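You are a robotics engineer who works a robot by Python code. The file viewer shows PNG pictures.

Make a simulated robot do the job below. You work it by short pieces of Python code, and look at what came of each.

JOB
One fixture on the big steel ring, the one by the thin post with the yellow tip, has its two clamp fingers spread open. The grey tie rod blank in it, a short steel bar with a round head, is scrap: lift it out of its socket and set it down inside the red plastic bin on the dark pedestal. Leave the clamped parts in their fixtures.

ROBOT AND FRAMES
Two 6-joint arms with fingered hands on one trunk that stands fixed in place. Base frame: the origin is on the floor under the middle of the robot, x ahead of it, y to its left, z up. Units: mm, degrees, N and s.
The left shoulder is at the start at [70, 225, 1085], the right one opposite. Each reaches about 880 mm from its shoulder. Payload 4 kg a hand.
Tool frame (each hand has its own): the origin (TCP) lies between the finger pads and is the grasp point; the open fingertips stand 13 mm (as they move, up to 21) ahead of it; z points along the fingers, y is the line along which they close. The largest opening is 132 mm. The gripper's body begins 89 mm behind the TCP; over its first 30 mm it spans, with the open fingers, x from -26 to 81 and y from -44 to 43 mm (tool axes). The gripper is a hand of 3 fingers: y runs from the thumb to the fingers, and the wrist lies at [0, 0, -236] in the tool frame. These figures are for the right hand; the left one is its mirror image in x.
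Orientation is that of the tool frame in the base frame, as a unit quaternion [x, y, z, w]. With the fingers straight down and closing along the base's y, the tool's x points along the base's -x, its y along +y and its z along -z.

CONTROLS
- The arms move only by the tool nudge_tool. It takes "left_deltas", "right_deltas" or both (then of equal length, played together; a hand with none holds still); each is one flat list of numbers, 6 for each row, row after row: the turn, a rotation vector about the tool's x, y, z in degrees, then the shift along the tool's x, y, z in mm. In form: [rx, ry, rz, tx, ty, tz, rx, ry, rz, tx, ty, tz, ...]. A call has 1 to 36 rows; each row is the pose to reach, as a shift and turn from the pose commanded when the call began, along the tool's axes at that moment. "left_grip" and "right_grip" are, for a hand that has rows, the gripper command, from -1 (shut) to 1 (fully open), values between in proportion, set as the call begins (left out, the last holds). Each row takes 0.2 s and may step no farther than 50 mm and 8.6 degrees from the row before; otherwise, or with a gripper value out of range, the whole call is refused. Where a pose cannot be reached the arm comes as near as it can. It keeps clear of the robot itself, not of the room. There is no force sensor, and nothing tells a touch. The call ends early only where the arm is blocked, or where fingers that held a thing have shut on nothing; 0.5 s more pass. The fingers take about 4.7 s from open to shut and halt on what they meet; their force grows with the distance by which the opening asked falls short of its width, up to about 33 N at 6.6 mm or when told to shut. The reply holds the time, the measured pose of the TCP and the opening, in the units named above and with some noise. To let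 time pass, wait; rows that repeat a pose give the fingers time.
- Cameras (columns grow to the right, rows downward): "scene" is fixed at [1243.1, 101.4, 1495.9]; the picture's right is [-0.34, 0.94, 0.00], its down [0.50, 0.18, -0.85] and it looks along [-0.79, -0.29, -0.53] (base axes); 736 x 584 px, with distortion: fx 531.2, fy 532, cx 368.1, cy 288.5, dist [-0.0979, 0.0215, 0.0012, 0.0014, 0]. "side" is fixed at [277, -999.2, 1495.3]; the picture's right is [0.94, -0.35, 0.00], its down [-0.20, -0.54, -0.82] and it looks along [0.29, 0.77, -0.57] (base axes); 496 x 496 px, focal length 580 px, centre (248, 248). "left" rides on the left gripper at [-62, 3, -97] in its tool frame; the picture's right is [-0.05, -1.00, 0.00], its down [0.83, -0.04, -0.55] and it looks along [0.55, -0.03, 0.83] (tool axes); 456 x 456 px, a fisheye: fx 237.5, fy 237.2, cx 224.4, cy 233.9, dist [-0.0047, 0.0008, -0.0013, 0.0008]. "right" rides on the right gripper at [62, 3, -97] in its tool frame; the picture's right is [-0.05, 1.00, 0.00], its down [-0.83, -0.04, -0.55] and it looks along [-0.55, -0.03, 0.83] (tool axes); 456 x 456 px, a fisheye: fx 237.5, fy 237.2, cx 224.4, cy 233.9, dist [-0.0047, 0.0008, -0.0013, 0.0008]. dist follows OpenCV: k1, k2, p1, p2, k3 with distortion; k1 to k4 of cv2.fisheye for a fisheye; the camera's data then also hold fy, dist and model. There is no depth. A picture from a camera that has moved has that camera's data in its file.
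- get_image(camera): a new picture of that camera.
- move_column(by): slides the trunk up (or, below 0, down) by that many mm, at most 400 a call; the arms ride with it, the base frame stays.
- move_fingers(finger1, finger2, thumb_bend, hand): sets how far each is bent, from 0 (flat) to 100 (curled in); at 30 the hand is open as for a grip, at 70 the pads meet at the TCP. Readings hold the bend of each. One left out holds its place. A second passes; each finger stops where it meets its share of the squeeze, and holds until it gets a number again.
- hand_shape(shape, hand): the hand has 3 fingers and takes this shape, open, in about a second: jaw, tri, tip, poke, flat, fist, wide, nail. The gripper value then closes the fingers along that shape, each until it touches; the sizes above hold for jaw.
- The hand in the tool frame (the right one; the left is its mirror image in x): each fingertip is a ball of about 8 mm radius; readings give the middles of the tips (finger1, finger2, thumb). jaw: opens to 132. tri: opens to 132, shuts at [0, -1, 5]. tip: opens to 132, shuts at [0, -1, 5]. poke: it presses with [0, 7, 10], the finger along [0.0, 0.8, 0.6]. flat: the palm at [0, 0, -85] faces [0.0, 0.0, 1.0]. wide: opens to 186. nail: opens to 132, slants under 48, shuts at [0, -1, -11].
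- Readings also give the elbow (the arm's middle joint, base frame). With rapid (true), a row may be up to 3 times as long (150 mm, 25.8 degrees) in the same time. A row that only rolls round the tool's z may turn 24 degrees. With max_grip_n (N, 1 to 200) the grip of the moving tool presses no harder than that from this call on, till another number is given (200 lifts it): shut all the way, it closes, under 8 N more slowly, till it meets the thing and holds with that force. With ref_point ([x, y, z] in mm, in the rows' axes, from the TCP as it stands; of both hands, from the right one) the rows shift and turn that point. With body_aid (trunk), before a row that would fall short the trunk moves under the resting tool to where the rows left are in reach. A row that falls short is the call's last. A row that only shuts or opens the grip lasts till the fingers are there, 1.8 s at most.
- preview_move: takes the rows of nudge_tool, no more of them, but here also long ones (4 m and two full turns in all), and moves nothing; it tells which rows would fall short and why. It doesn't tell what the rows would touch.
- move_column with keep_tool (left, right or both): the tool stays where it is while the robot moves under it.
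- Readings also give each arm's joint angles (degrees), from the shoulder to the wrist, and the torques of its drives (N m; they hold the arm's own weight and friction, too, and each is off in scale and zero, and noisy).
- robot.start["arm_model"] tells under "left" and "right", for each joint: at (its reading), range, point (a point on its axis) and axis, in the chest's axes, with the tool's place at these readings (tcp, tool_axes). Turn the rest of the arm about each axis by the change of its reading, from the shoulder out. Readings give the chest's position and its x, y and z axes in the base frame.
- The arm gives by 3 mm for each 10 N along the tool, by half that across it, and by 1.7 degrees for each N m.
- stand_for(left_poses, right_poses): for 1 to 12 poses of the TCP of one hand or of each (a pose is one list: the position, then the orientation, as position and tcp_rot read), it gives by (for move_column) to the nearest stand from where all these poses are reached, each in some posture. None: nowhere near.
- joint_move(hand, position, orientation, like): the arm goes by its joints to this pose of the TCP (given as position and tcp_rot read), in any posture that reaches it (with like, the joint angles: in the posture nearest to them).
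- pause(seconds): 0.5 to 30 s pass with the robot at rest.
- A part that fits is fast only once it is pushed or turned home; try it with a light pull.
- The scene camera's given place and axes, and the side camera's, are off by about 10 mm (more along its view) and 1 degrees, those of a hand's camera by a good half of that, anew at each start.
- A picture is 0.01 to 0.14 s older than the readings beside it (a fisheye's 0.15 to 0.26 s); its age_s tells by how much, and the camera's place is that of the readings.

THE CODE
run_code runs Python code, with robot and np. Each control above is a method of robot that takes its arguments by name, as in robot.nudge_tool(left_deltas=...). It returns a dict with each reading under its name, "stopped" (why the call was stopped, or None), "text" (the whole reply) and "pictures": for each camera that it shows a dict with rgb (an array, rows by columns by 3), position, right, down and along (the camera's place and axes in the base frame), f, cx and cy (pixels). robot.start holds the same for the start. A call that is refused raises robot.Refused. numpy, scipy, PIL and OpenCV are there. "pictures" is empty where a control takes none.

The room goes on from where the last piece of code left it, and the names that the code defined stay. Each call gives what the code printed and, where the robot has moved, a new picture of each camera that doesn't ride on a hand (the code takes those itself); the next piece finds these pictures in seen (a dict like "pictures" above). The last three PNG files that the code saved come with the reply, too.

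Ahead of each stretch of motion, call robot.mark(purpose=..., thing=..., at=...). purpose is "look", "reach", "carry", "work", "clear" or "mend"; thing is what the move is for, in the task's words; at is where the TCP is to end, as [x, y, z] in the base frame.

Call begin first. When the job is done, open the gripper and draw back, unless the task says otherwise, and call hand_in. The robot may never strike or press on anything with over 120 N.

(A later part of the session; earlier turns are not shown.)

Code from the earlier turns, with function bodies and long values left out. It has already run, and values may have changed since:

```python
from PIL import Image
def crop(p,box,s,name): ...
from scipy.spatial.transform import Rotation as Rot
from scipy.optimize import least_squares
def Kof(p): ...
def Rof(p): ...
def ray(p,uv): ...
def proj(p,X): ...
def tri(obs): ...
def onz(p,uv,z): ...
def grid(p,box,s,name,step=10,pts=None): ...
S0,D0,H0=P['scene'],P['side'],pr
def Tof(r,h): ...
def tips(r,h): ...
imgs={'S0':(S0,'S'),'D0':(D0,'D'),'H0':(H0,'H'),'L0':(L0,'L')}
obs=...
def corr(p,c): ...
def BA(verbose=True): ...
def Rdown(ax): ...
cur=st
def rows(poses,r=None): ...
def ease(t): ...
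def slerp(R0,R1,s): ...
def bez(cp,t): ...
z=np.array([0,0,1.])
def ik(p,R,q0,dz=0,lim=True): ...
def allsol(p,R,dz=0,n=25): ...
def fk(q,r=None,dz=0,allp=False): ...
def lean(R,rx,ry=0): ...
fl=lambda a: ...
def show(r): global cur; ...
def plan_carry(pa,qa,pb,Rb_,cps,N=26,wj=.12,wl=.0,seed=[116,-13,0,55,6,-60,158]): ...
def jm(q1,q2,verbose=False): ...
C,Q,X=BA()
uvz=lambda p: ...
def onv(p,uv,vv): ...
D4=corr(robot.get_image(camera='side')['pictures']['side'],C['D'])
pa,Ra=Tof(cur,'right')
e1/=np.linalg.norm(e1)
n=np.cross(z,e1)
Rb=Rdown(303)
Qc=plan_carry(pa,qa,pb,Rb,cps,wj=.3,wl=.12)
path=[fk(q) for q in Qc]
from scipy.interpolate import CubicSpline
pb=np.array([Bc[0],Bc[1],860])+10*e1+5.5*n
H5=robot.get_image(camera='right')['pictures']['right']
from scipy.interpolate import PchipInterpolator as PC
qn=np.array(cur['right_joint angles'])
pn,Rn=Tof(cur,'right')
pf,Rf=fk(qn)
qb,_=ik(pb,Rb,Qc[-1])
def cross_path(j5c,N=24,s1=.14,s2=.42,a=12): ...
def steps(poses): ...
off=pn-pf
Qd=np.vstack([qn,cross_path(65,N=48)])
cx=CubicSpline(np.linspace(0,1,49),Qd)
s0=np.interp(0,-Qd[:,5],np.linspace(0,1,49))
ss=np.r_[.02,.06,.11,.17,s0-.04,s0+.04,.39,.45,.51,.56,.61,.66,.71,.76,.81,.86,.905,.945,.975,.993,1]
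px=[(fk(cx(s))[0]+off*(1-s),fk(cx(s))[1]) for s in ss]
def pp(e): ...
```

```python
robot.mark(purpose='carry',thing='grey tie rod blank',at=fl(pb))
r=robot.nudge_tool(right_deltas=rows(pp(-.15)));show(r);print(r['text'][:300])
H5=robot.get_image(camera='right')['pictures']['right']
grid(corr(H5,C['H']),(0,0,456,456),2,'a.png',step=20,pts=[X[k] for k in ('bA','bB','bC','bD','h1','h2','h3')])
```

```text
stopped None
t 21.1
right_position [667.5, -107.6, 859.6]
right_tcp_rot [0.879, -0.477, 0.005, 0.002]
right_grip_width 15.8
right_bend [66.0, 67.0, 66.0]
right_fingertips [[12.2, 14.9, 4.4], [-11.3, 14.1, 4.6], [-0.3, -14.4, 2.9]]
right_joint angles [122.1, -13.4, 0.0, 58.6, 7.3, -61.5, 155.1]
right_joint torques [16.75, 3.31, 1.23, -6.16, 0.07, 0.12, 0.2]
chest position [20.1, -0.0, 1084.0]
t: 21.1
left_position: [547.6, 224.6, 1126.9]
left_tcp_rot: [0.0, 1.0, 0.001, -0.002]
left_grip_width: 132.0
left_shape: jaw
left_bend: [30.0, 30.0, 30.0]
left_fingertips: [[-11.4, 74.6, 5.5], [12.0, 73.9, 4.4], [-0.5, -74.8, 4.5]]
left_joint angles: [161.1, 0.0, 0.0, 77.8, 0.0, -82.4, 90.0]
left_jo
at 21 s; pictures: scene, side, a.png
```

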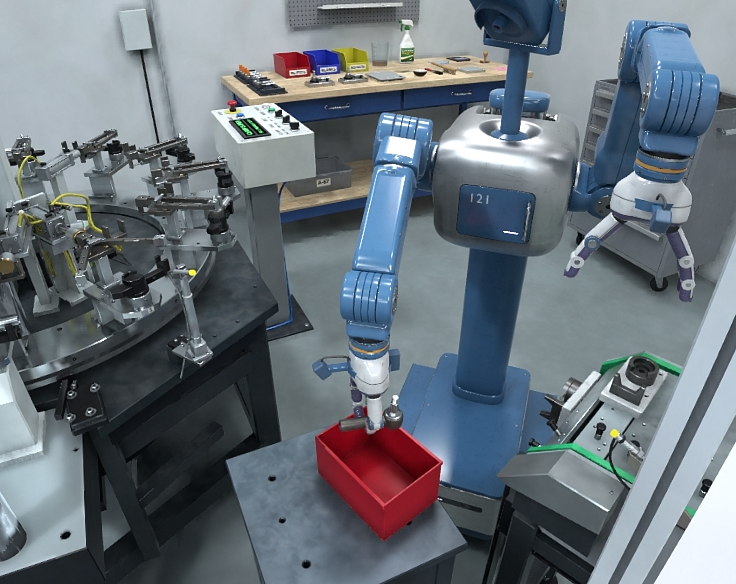

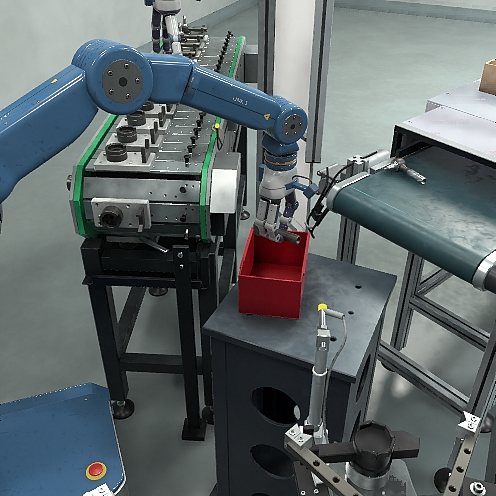

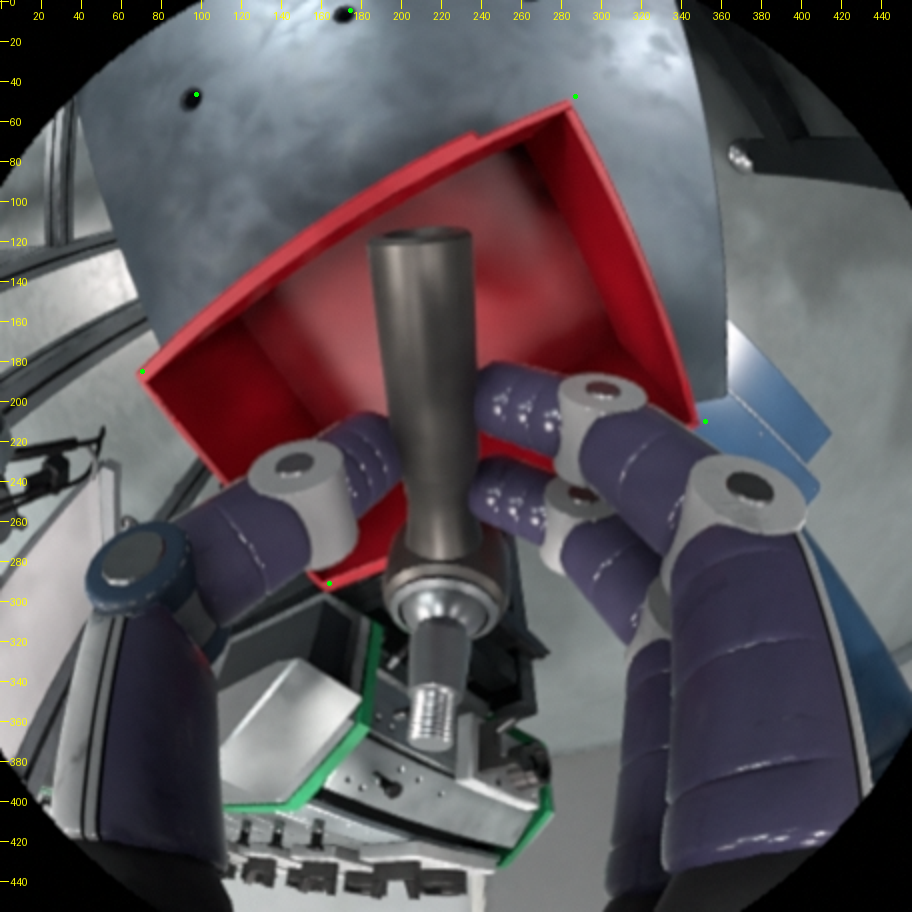

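```python
imgs['H5']=(H5,'H')
obs['bA']['H5']=(283.7,49);obs['bD']['H5']=(68.5,187.5);obs['bC']['H5']=(163,294);obs['h3']['H5']=(94.7,49);obs['h2']['H5']=(171.3,6.5)
C,Q,X=BA(False)
for k in ('bA','bB','bC','bD','bA0','bB0','bC0','bD0','h1','h2','h3'): print(k,X[k].round(1),{i:(proj(Q[i],X[k])[0]-uv).round(1).tolist() for i,uv in obs[k].items()})
print(C['H'])
for uv in [(283.7,49),(68.5,187.5),(163,294),(349,213)]: print(onz(Q['H5'],uv,796))
pc,Rc=Tof(cur,'right')
S5=corr(seen['scene'],C['S']);D5=corr(seen['side'],C['D'])
gp=[pc+Rc@[x,0,zz] for x in (-60,-40,40,60,80) for zz in (-120,-100,-80,0,15)]
grid(S5,(300,335,420,445),9,'a.png',pts=gp)
pg,Rgg=pa,Ra
grid(D4,(255,280,410,425),7,'b.png',pts=[pg+Rgg@[x,-8,zz] for x in (40,60,80) for zz in (-120,-100,-80)])
grid(Q['H5'],(40,20,380,380),3,'c.png',step=20,pts=[X[k] for k in ('bA','bB','bC','bD')])
```

```text
bA [ 679.7 -200.8  798.8] {'S0': [-0.1, -0.1], 'D0': [0.1, 0.1], 'H0': [0.3, 0.2], 'L0': [-0.4, -0.2], 'H5': [0.1, -0.0]}
bB [ 571.5 -139.4  799.3] {'S0': [0.3, -0.0], 'D0': [0.2, 0.1], 'L0': [0.2, 0.1]}
bC [659.2  16.8 798. ] {'S0': [0.8, -0.4], 'D0': [-0.2, 0.3], 'L0': [0.4, -0.1], 'H5': [-0.2, -0.2]}
bD [770.2 -46.3 797.4] {'S0': [-0.2, -0.5], 'D0': [0.3, 0.4], 'L0': [-0.6, -0.3], 'H5': [-0.0, 0.1]}
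bA0 [ 679.2 -201.6  702.7] {'S0': [0.1, 0.0], 'D0': [-0.0, -0.2], 'H0': [-0.4, -0.1]}
bB0 [ 572.1 -138.4  701.8] {'D0': [0.2, -0.1], 'H0': [0.1, -0.3]}
bC0 [660.2  15.7 702.2] {'S0': [-0.2, -0.2], 'L0': [-0.3, -0.1]}
bD0 [768.  -46.  703.1] {'S0': [-0.2, -0.1], 'L0': [-0.3, -0.1]}
h1 [ 719.1 -274.9  701.1] {'S0': [0.0, 0.3], 'D0': [-0.0, -0.3], 'H0': [0.3, 0.3], 'L0': [0.5, 0.4], 'H1': [-0.7, -0.3]}
h2 [ 790.  -217.5  700.5] {'S0': [0.2, 0.7], 'D0': [0.1, -0.2], 'H0': [0.6, 0.1], 'L0': [0.1, 0.3], 'H5': [0.3, -0.2]}
h3 [ 846.2 -146.8  701.1] {'S0': [0.0, 0.3], 'D0': [-0.2, -0.3], 'H0': [0.5, -0.2], 'L0': [0.1, 0.1], 'H5': [0.1, -0.2]}
[ 3.27276445  1.23613533 14.13519632 -0.11598499  0.03890069 -0.57449724]
[ 679.5 -201.6  796. ]
[770.9 -45.3 796. ]
[658.5  19.4 796. ]
[ 569.2 -137.6  796. ]
at 21 s; pictures: a.png, b.png, c.png
```

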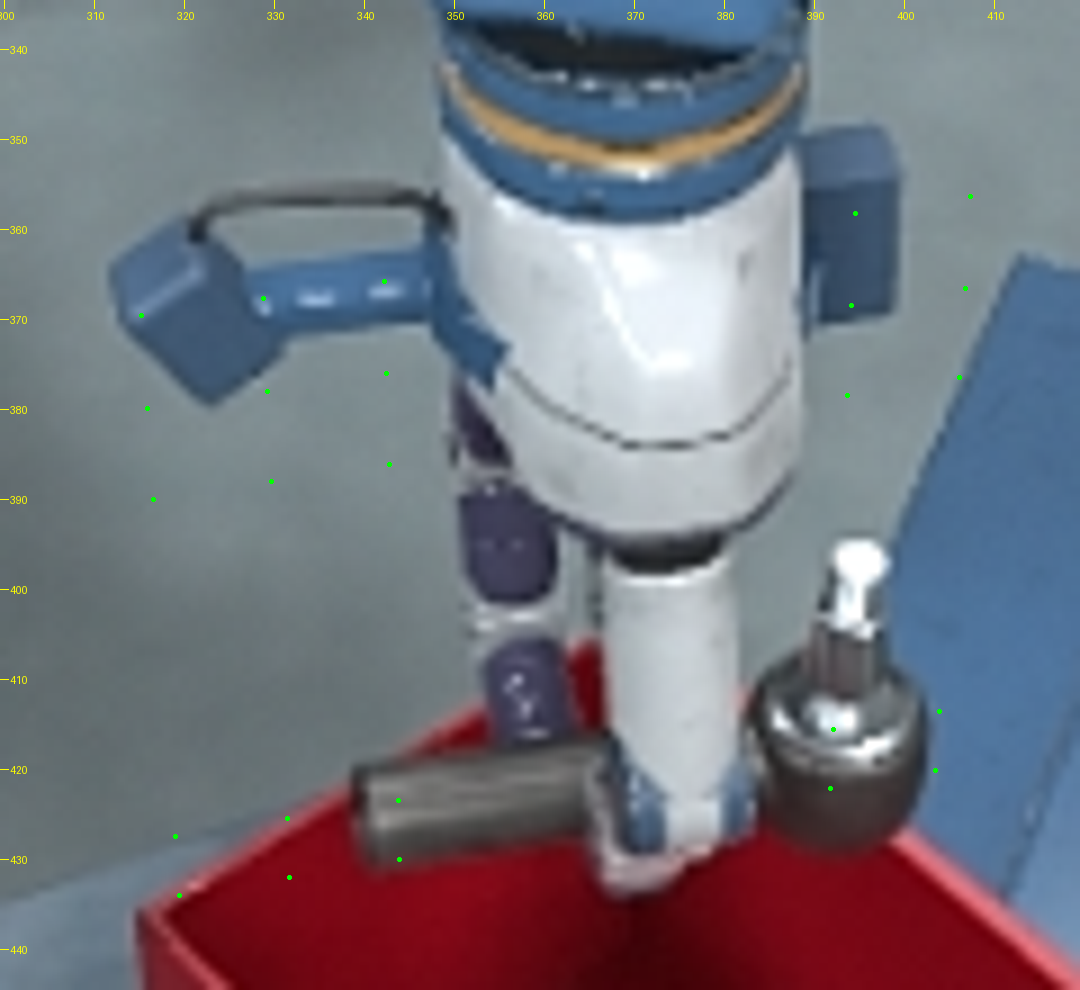

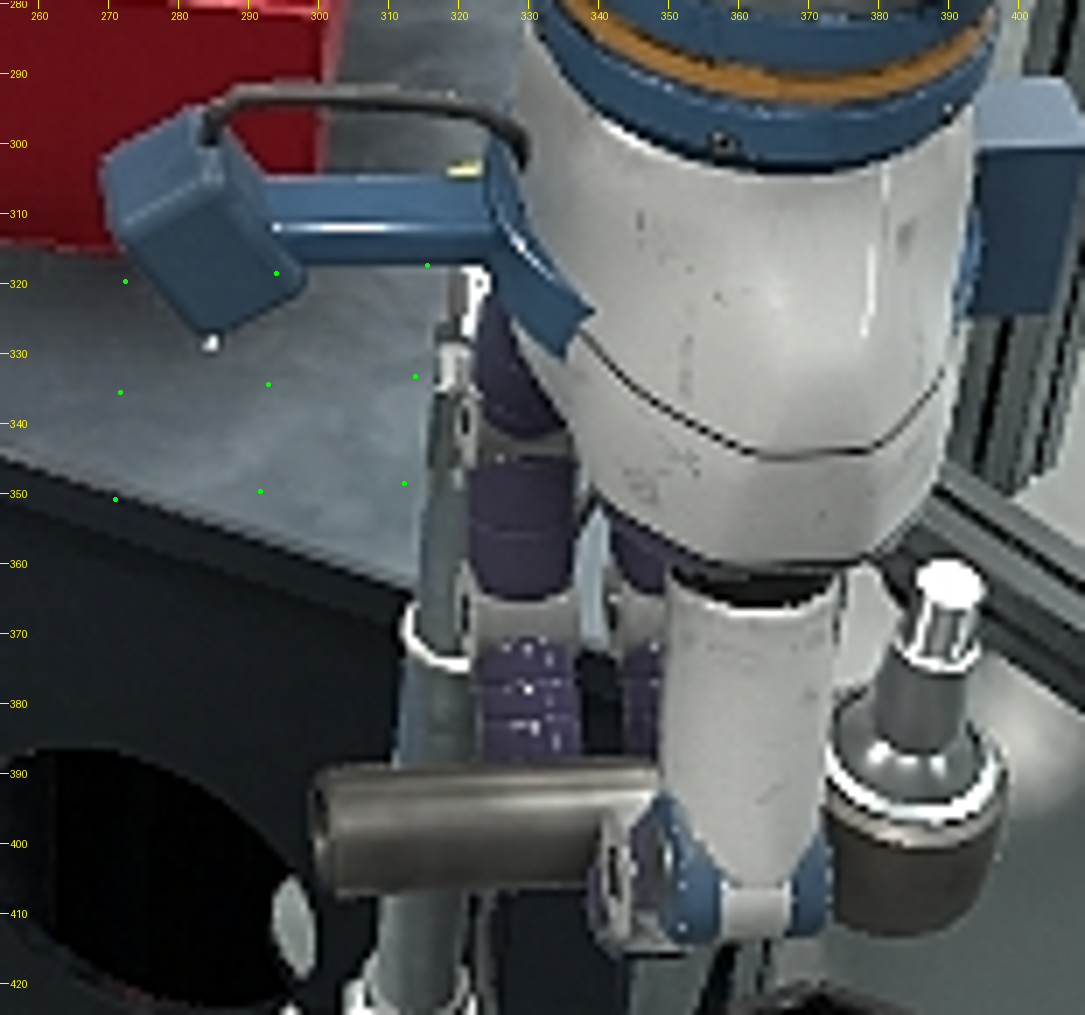

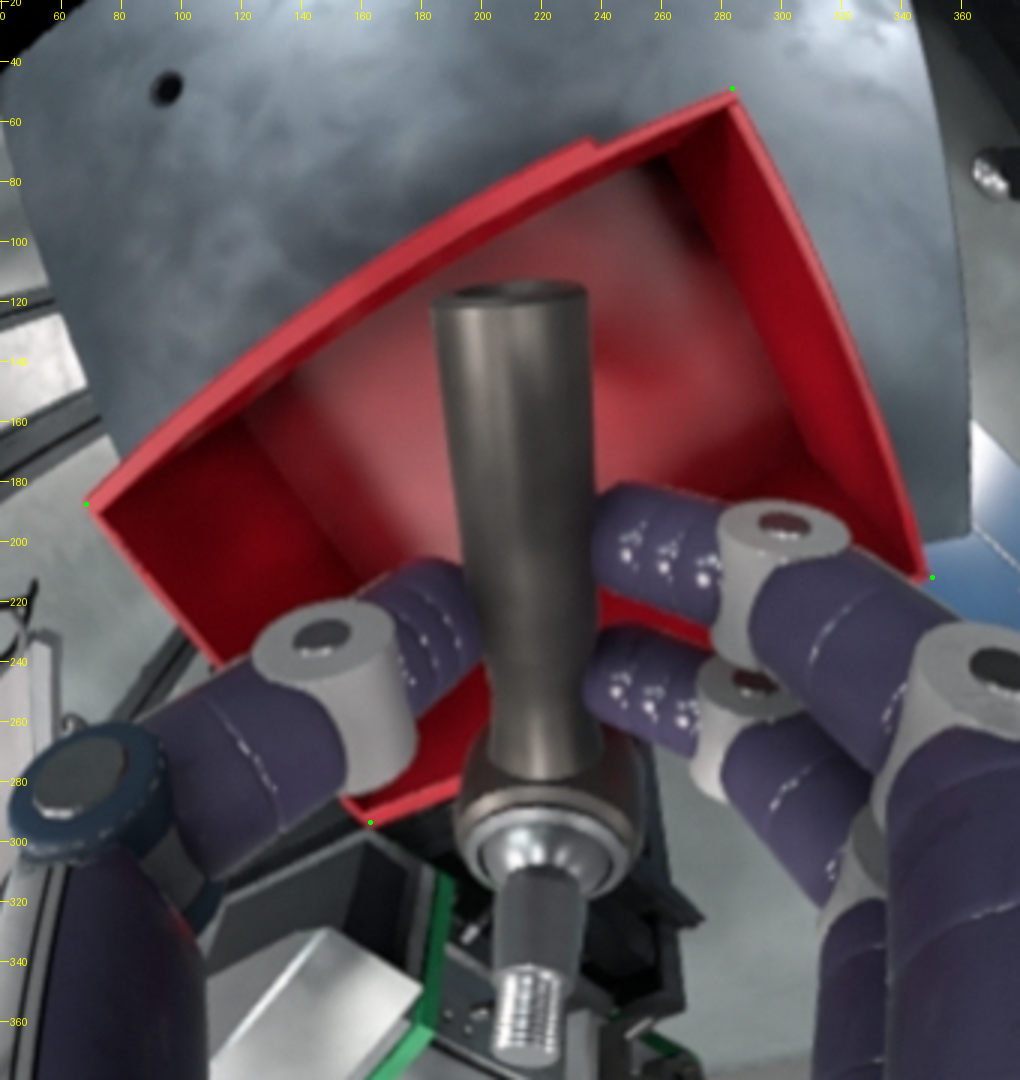

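```python
Bc=np.mean([X[k] for k in ('bA','bB','bC','bD')],0)
T=np.array([Bc[0],Bc[1],718.5])+9*e1+5.5*n
p0,R0=Tof(cur,'right');print(T,(p0-T)@n,(p0-T)@e1)
hs=[137,128,113,95,76,58,42,28,17,9,4,1.5,0]
poses=[]
for h in hs:
    w=ease(np.clip((141-h)/46,0,1));p=p0*(1-w)+T*w;p[2]=T[2]+h;poses.append((p,slerp(R0,Rb,w)))
pv=robot.preview_move(right_deltas=rows(poses));print(pv['text'])
if 'fall short' not in pv['text']:
    robot.mark(purpose='carry',thing='grey tie rod blank',at=fl(T))
    show(robot.nudge_tool(right_deltas=rows(poses)))
    H6=robot.get_image(camera='right')['pictures']['right']
    grid(corr(H6,C['H']),(0,0,456,456),2,'a.png',step=20)
```

```text
[ 670.42312293 -102.95477519  718.5       ] -0.21821869951183553 5.48408076321578
every row is in reach
right fingertips at the last pose, as now bent (base frame): [[665.0, -121.0, 715.0], [653.0, -100.0, 715.0], [683.0, -95.0, 716.0]]
stopped None
t 24.5
right_position [671.7, -103.0, 719.0]
right_tcp_rot [0.88, -0.476, -0.003, -0.001]
right_grip_width 14.7
right_bend [66.0, 67.0, 66.0]
right_fingertips [[11.8, 14.5, 5.2], [-12.0, 13.6, 4.0], [-0.3, -14.4, 2.9]]
right_joint angles [103.7, -12.7, 0.0, 49.3, 3.7, -53.2, 157.0]
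right_joint torques [18.05, 0.58, 0.56, -3.96, 0.06, 0.14, 0.23]
chest position [20.0, -0.1, 1084.0]
at 25 s; pictures: scene, side, a.png
```

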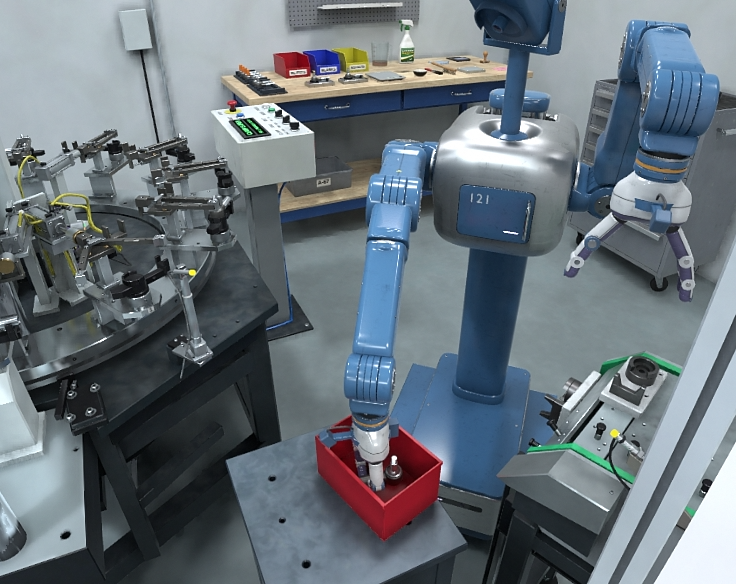

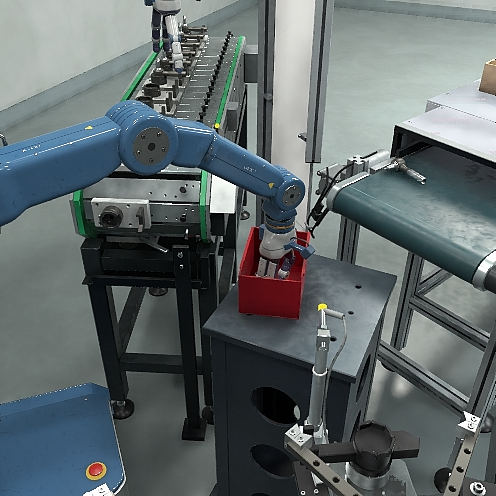

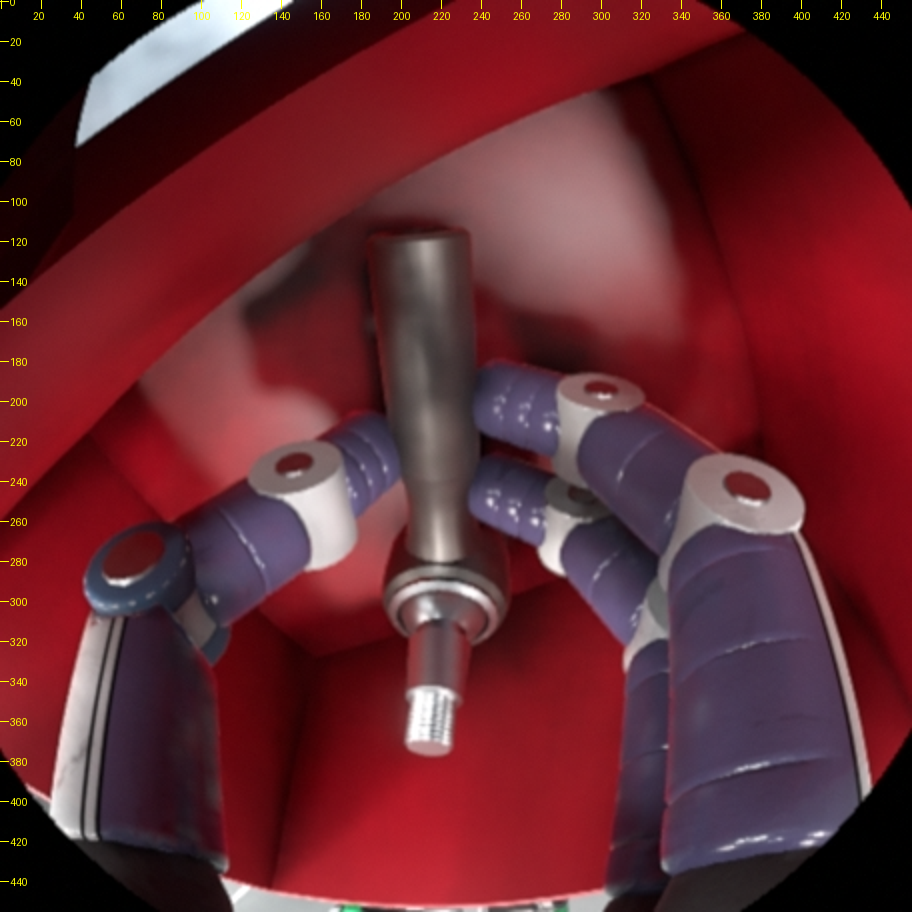

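```python
p0,R0=Tof(cur,'right')
robot.mark(purpose='clear',thing='grey tie rod blank',at=fl(p0+190*z))
show(robot.nudge_tool(right_deltas=[0]*6,right_grip=-0.38))
H7=robot.get_image(camera='right')['pictures']['right'];grid(H7,(0,0,456,456),2,'a.png',step=20)
if cur['right_grip_width']>33:
    p0,R0=Tof(cur,'right');N=12
    show(robot.nudge_tool(right_deltas=rows([(p0+190*ease(i/N)*z,R0) for i in range(1,N+1)])))
    H8=robot.get_image(camera='right')['pictures']['right']
    grid(corr(H8,C['H']),(0,0,456,456),2,'b.png',step=20,pts=[X[k] for k in ('bA','bB','bC','bD')])
    S8=robot.get_image(camera='scene')['pictures']['scene']
    Image.fromarray(np.hstack([S0['rgb'][120:584,0:470],S8['rgb'][120:584,0:470]])).resize((1880,928),Image.BICUBIC).save('c.png')
```

```text
stopped None
t 26.1
right_position [669.3, -103.3, 718.7]
right_tcp_rot [0.88, -0.475, -0.003, 0.002]
right_grip_width 42.2
right_bend [58.0, 58.0, 57.0]
right_fingertips [[11.5, 27.7, 5.0], [-12.1, 29.5, 5.4], [-0.4, -29.8, 3.5]]
right_joint angles [103.5, -12.7, 0.0, 49.0, 3.5, -53.4, 157.2]
right_joint torques [17.13, 2.23, 0.32, -4.6, 0.07, 0.13, 0.13]
chest position [19.8, -0.0, 1084.0]
stopped None
t 28.9
right_position [669.1, -103.1, 908.8]
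right_tcp_rot [0.879, -0.477, -0.003, 0.002]
right_grip_width 42.2
right_bend [58.0, 58.0, 57.0]
right_fingertips [[11.5, 27.7, 5.0], [-12.1, 29.5, 5.4], [-0.4, -29.8, 3.5]]
right_joint angles [125.0, -13.3, 0.0, 54.7, 8.0, -69.0, 155.3]
right_joint torques [15.75, 3.29, 0.77, -5.13, 0.1, 0.15, 0.04]
chest position [19.9, -0.0, 1084.0]
at 29 s; pictures: scene, side, a.png, b.png, c.png
```

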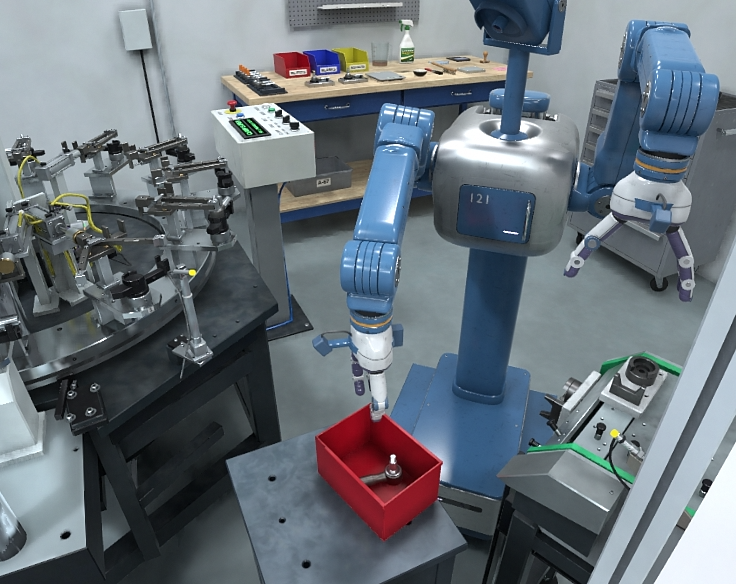

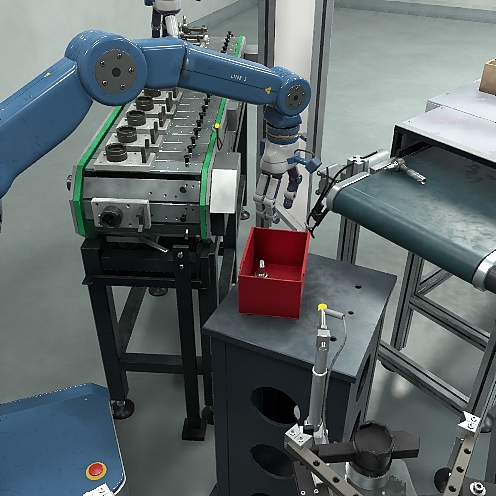

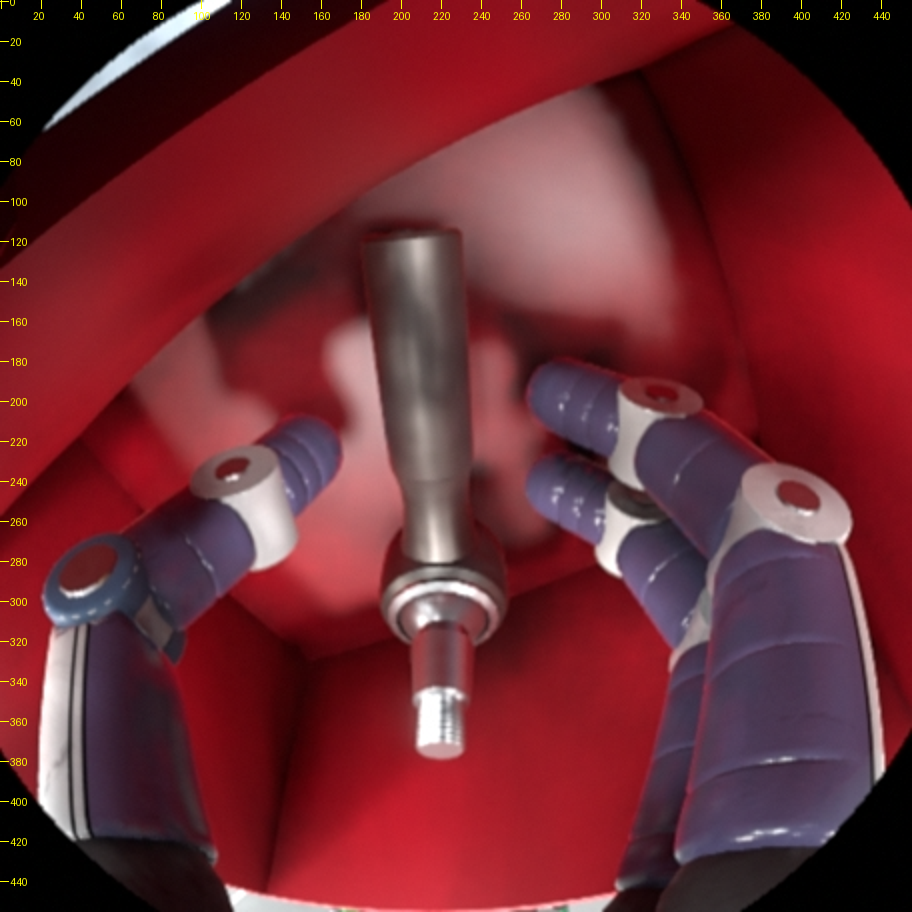

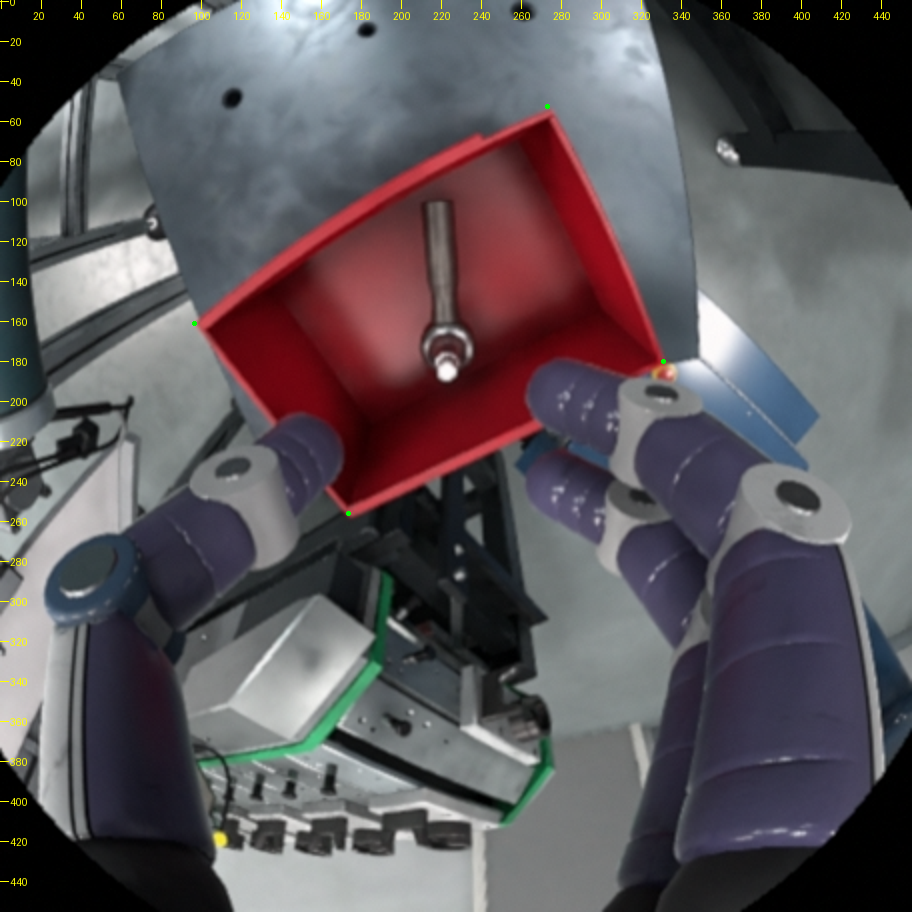

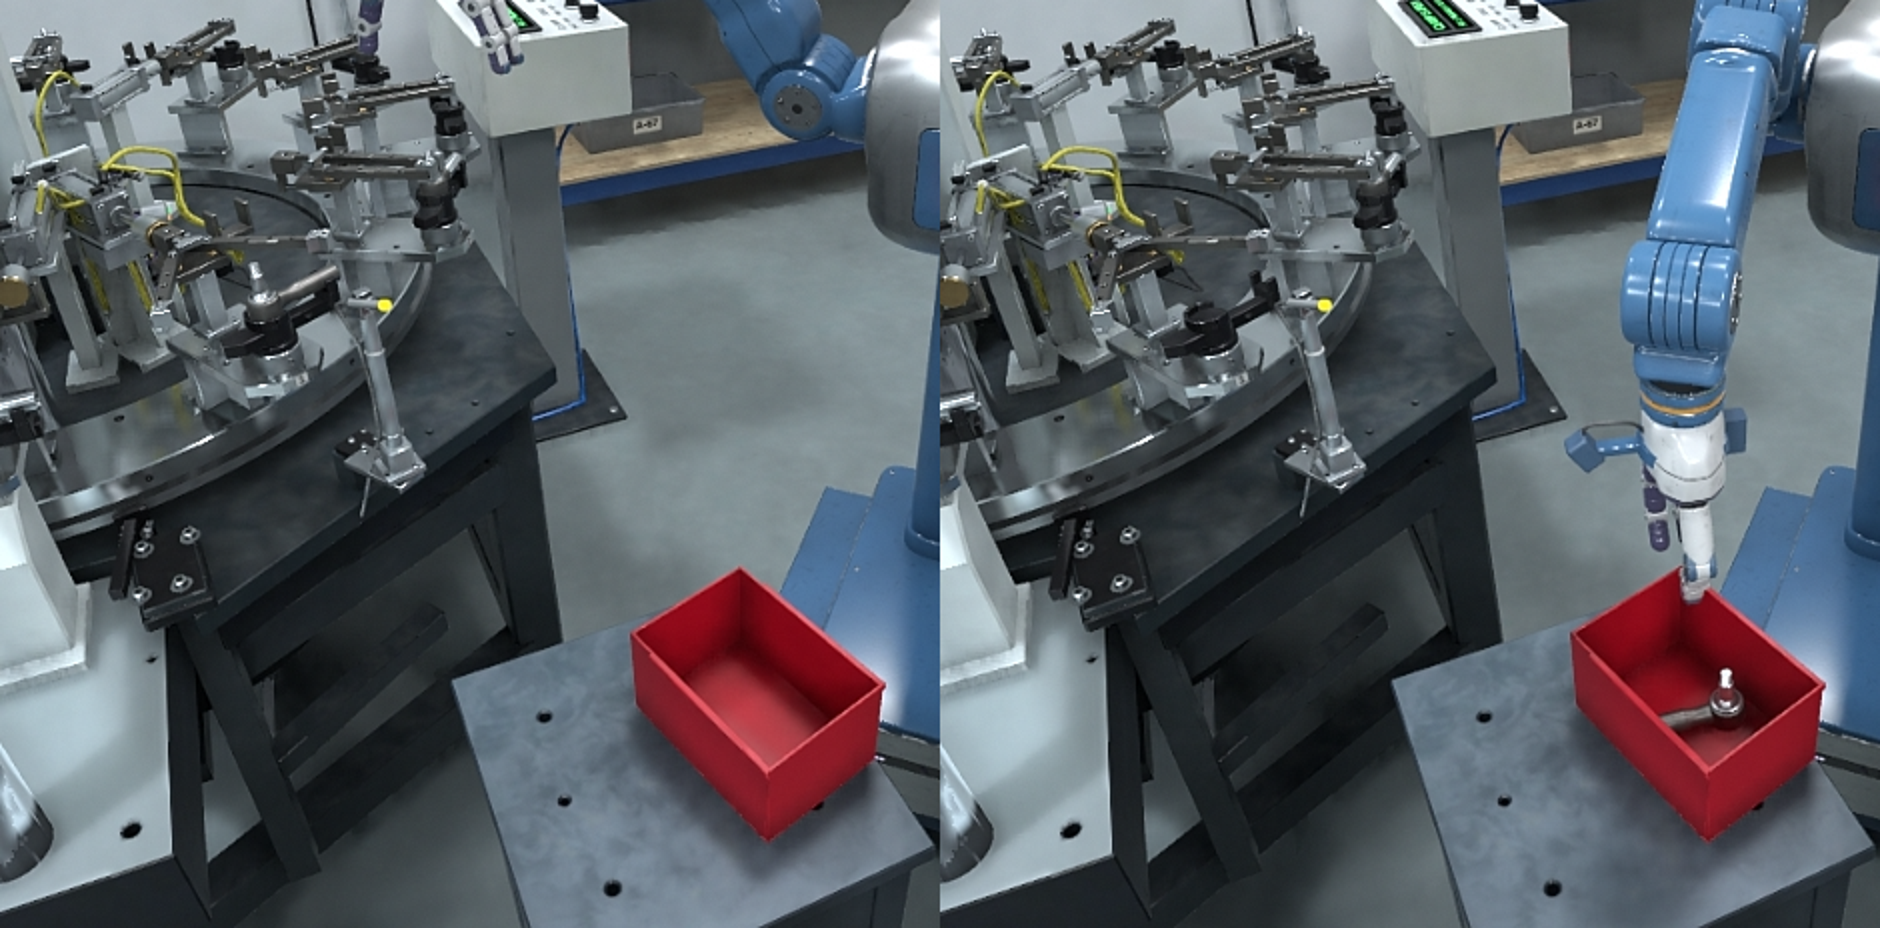

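Request:
hand_in()

```text
Handed in.
```

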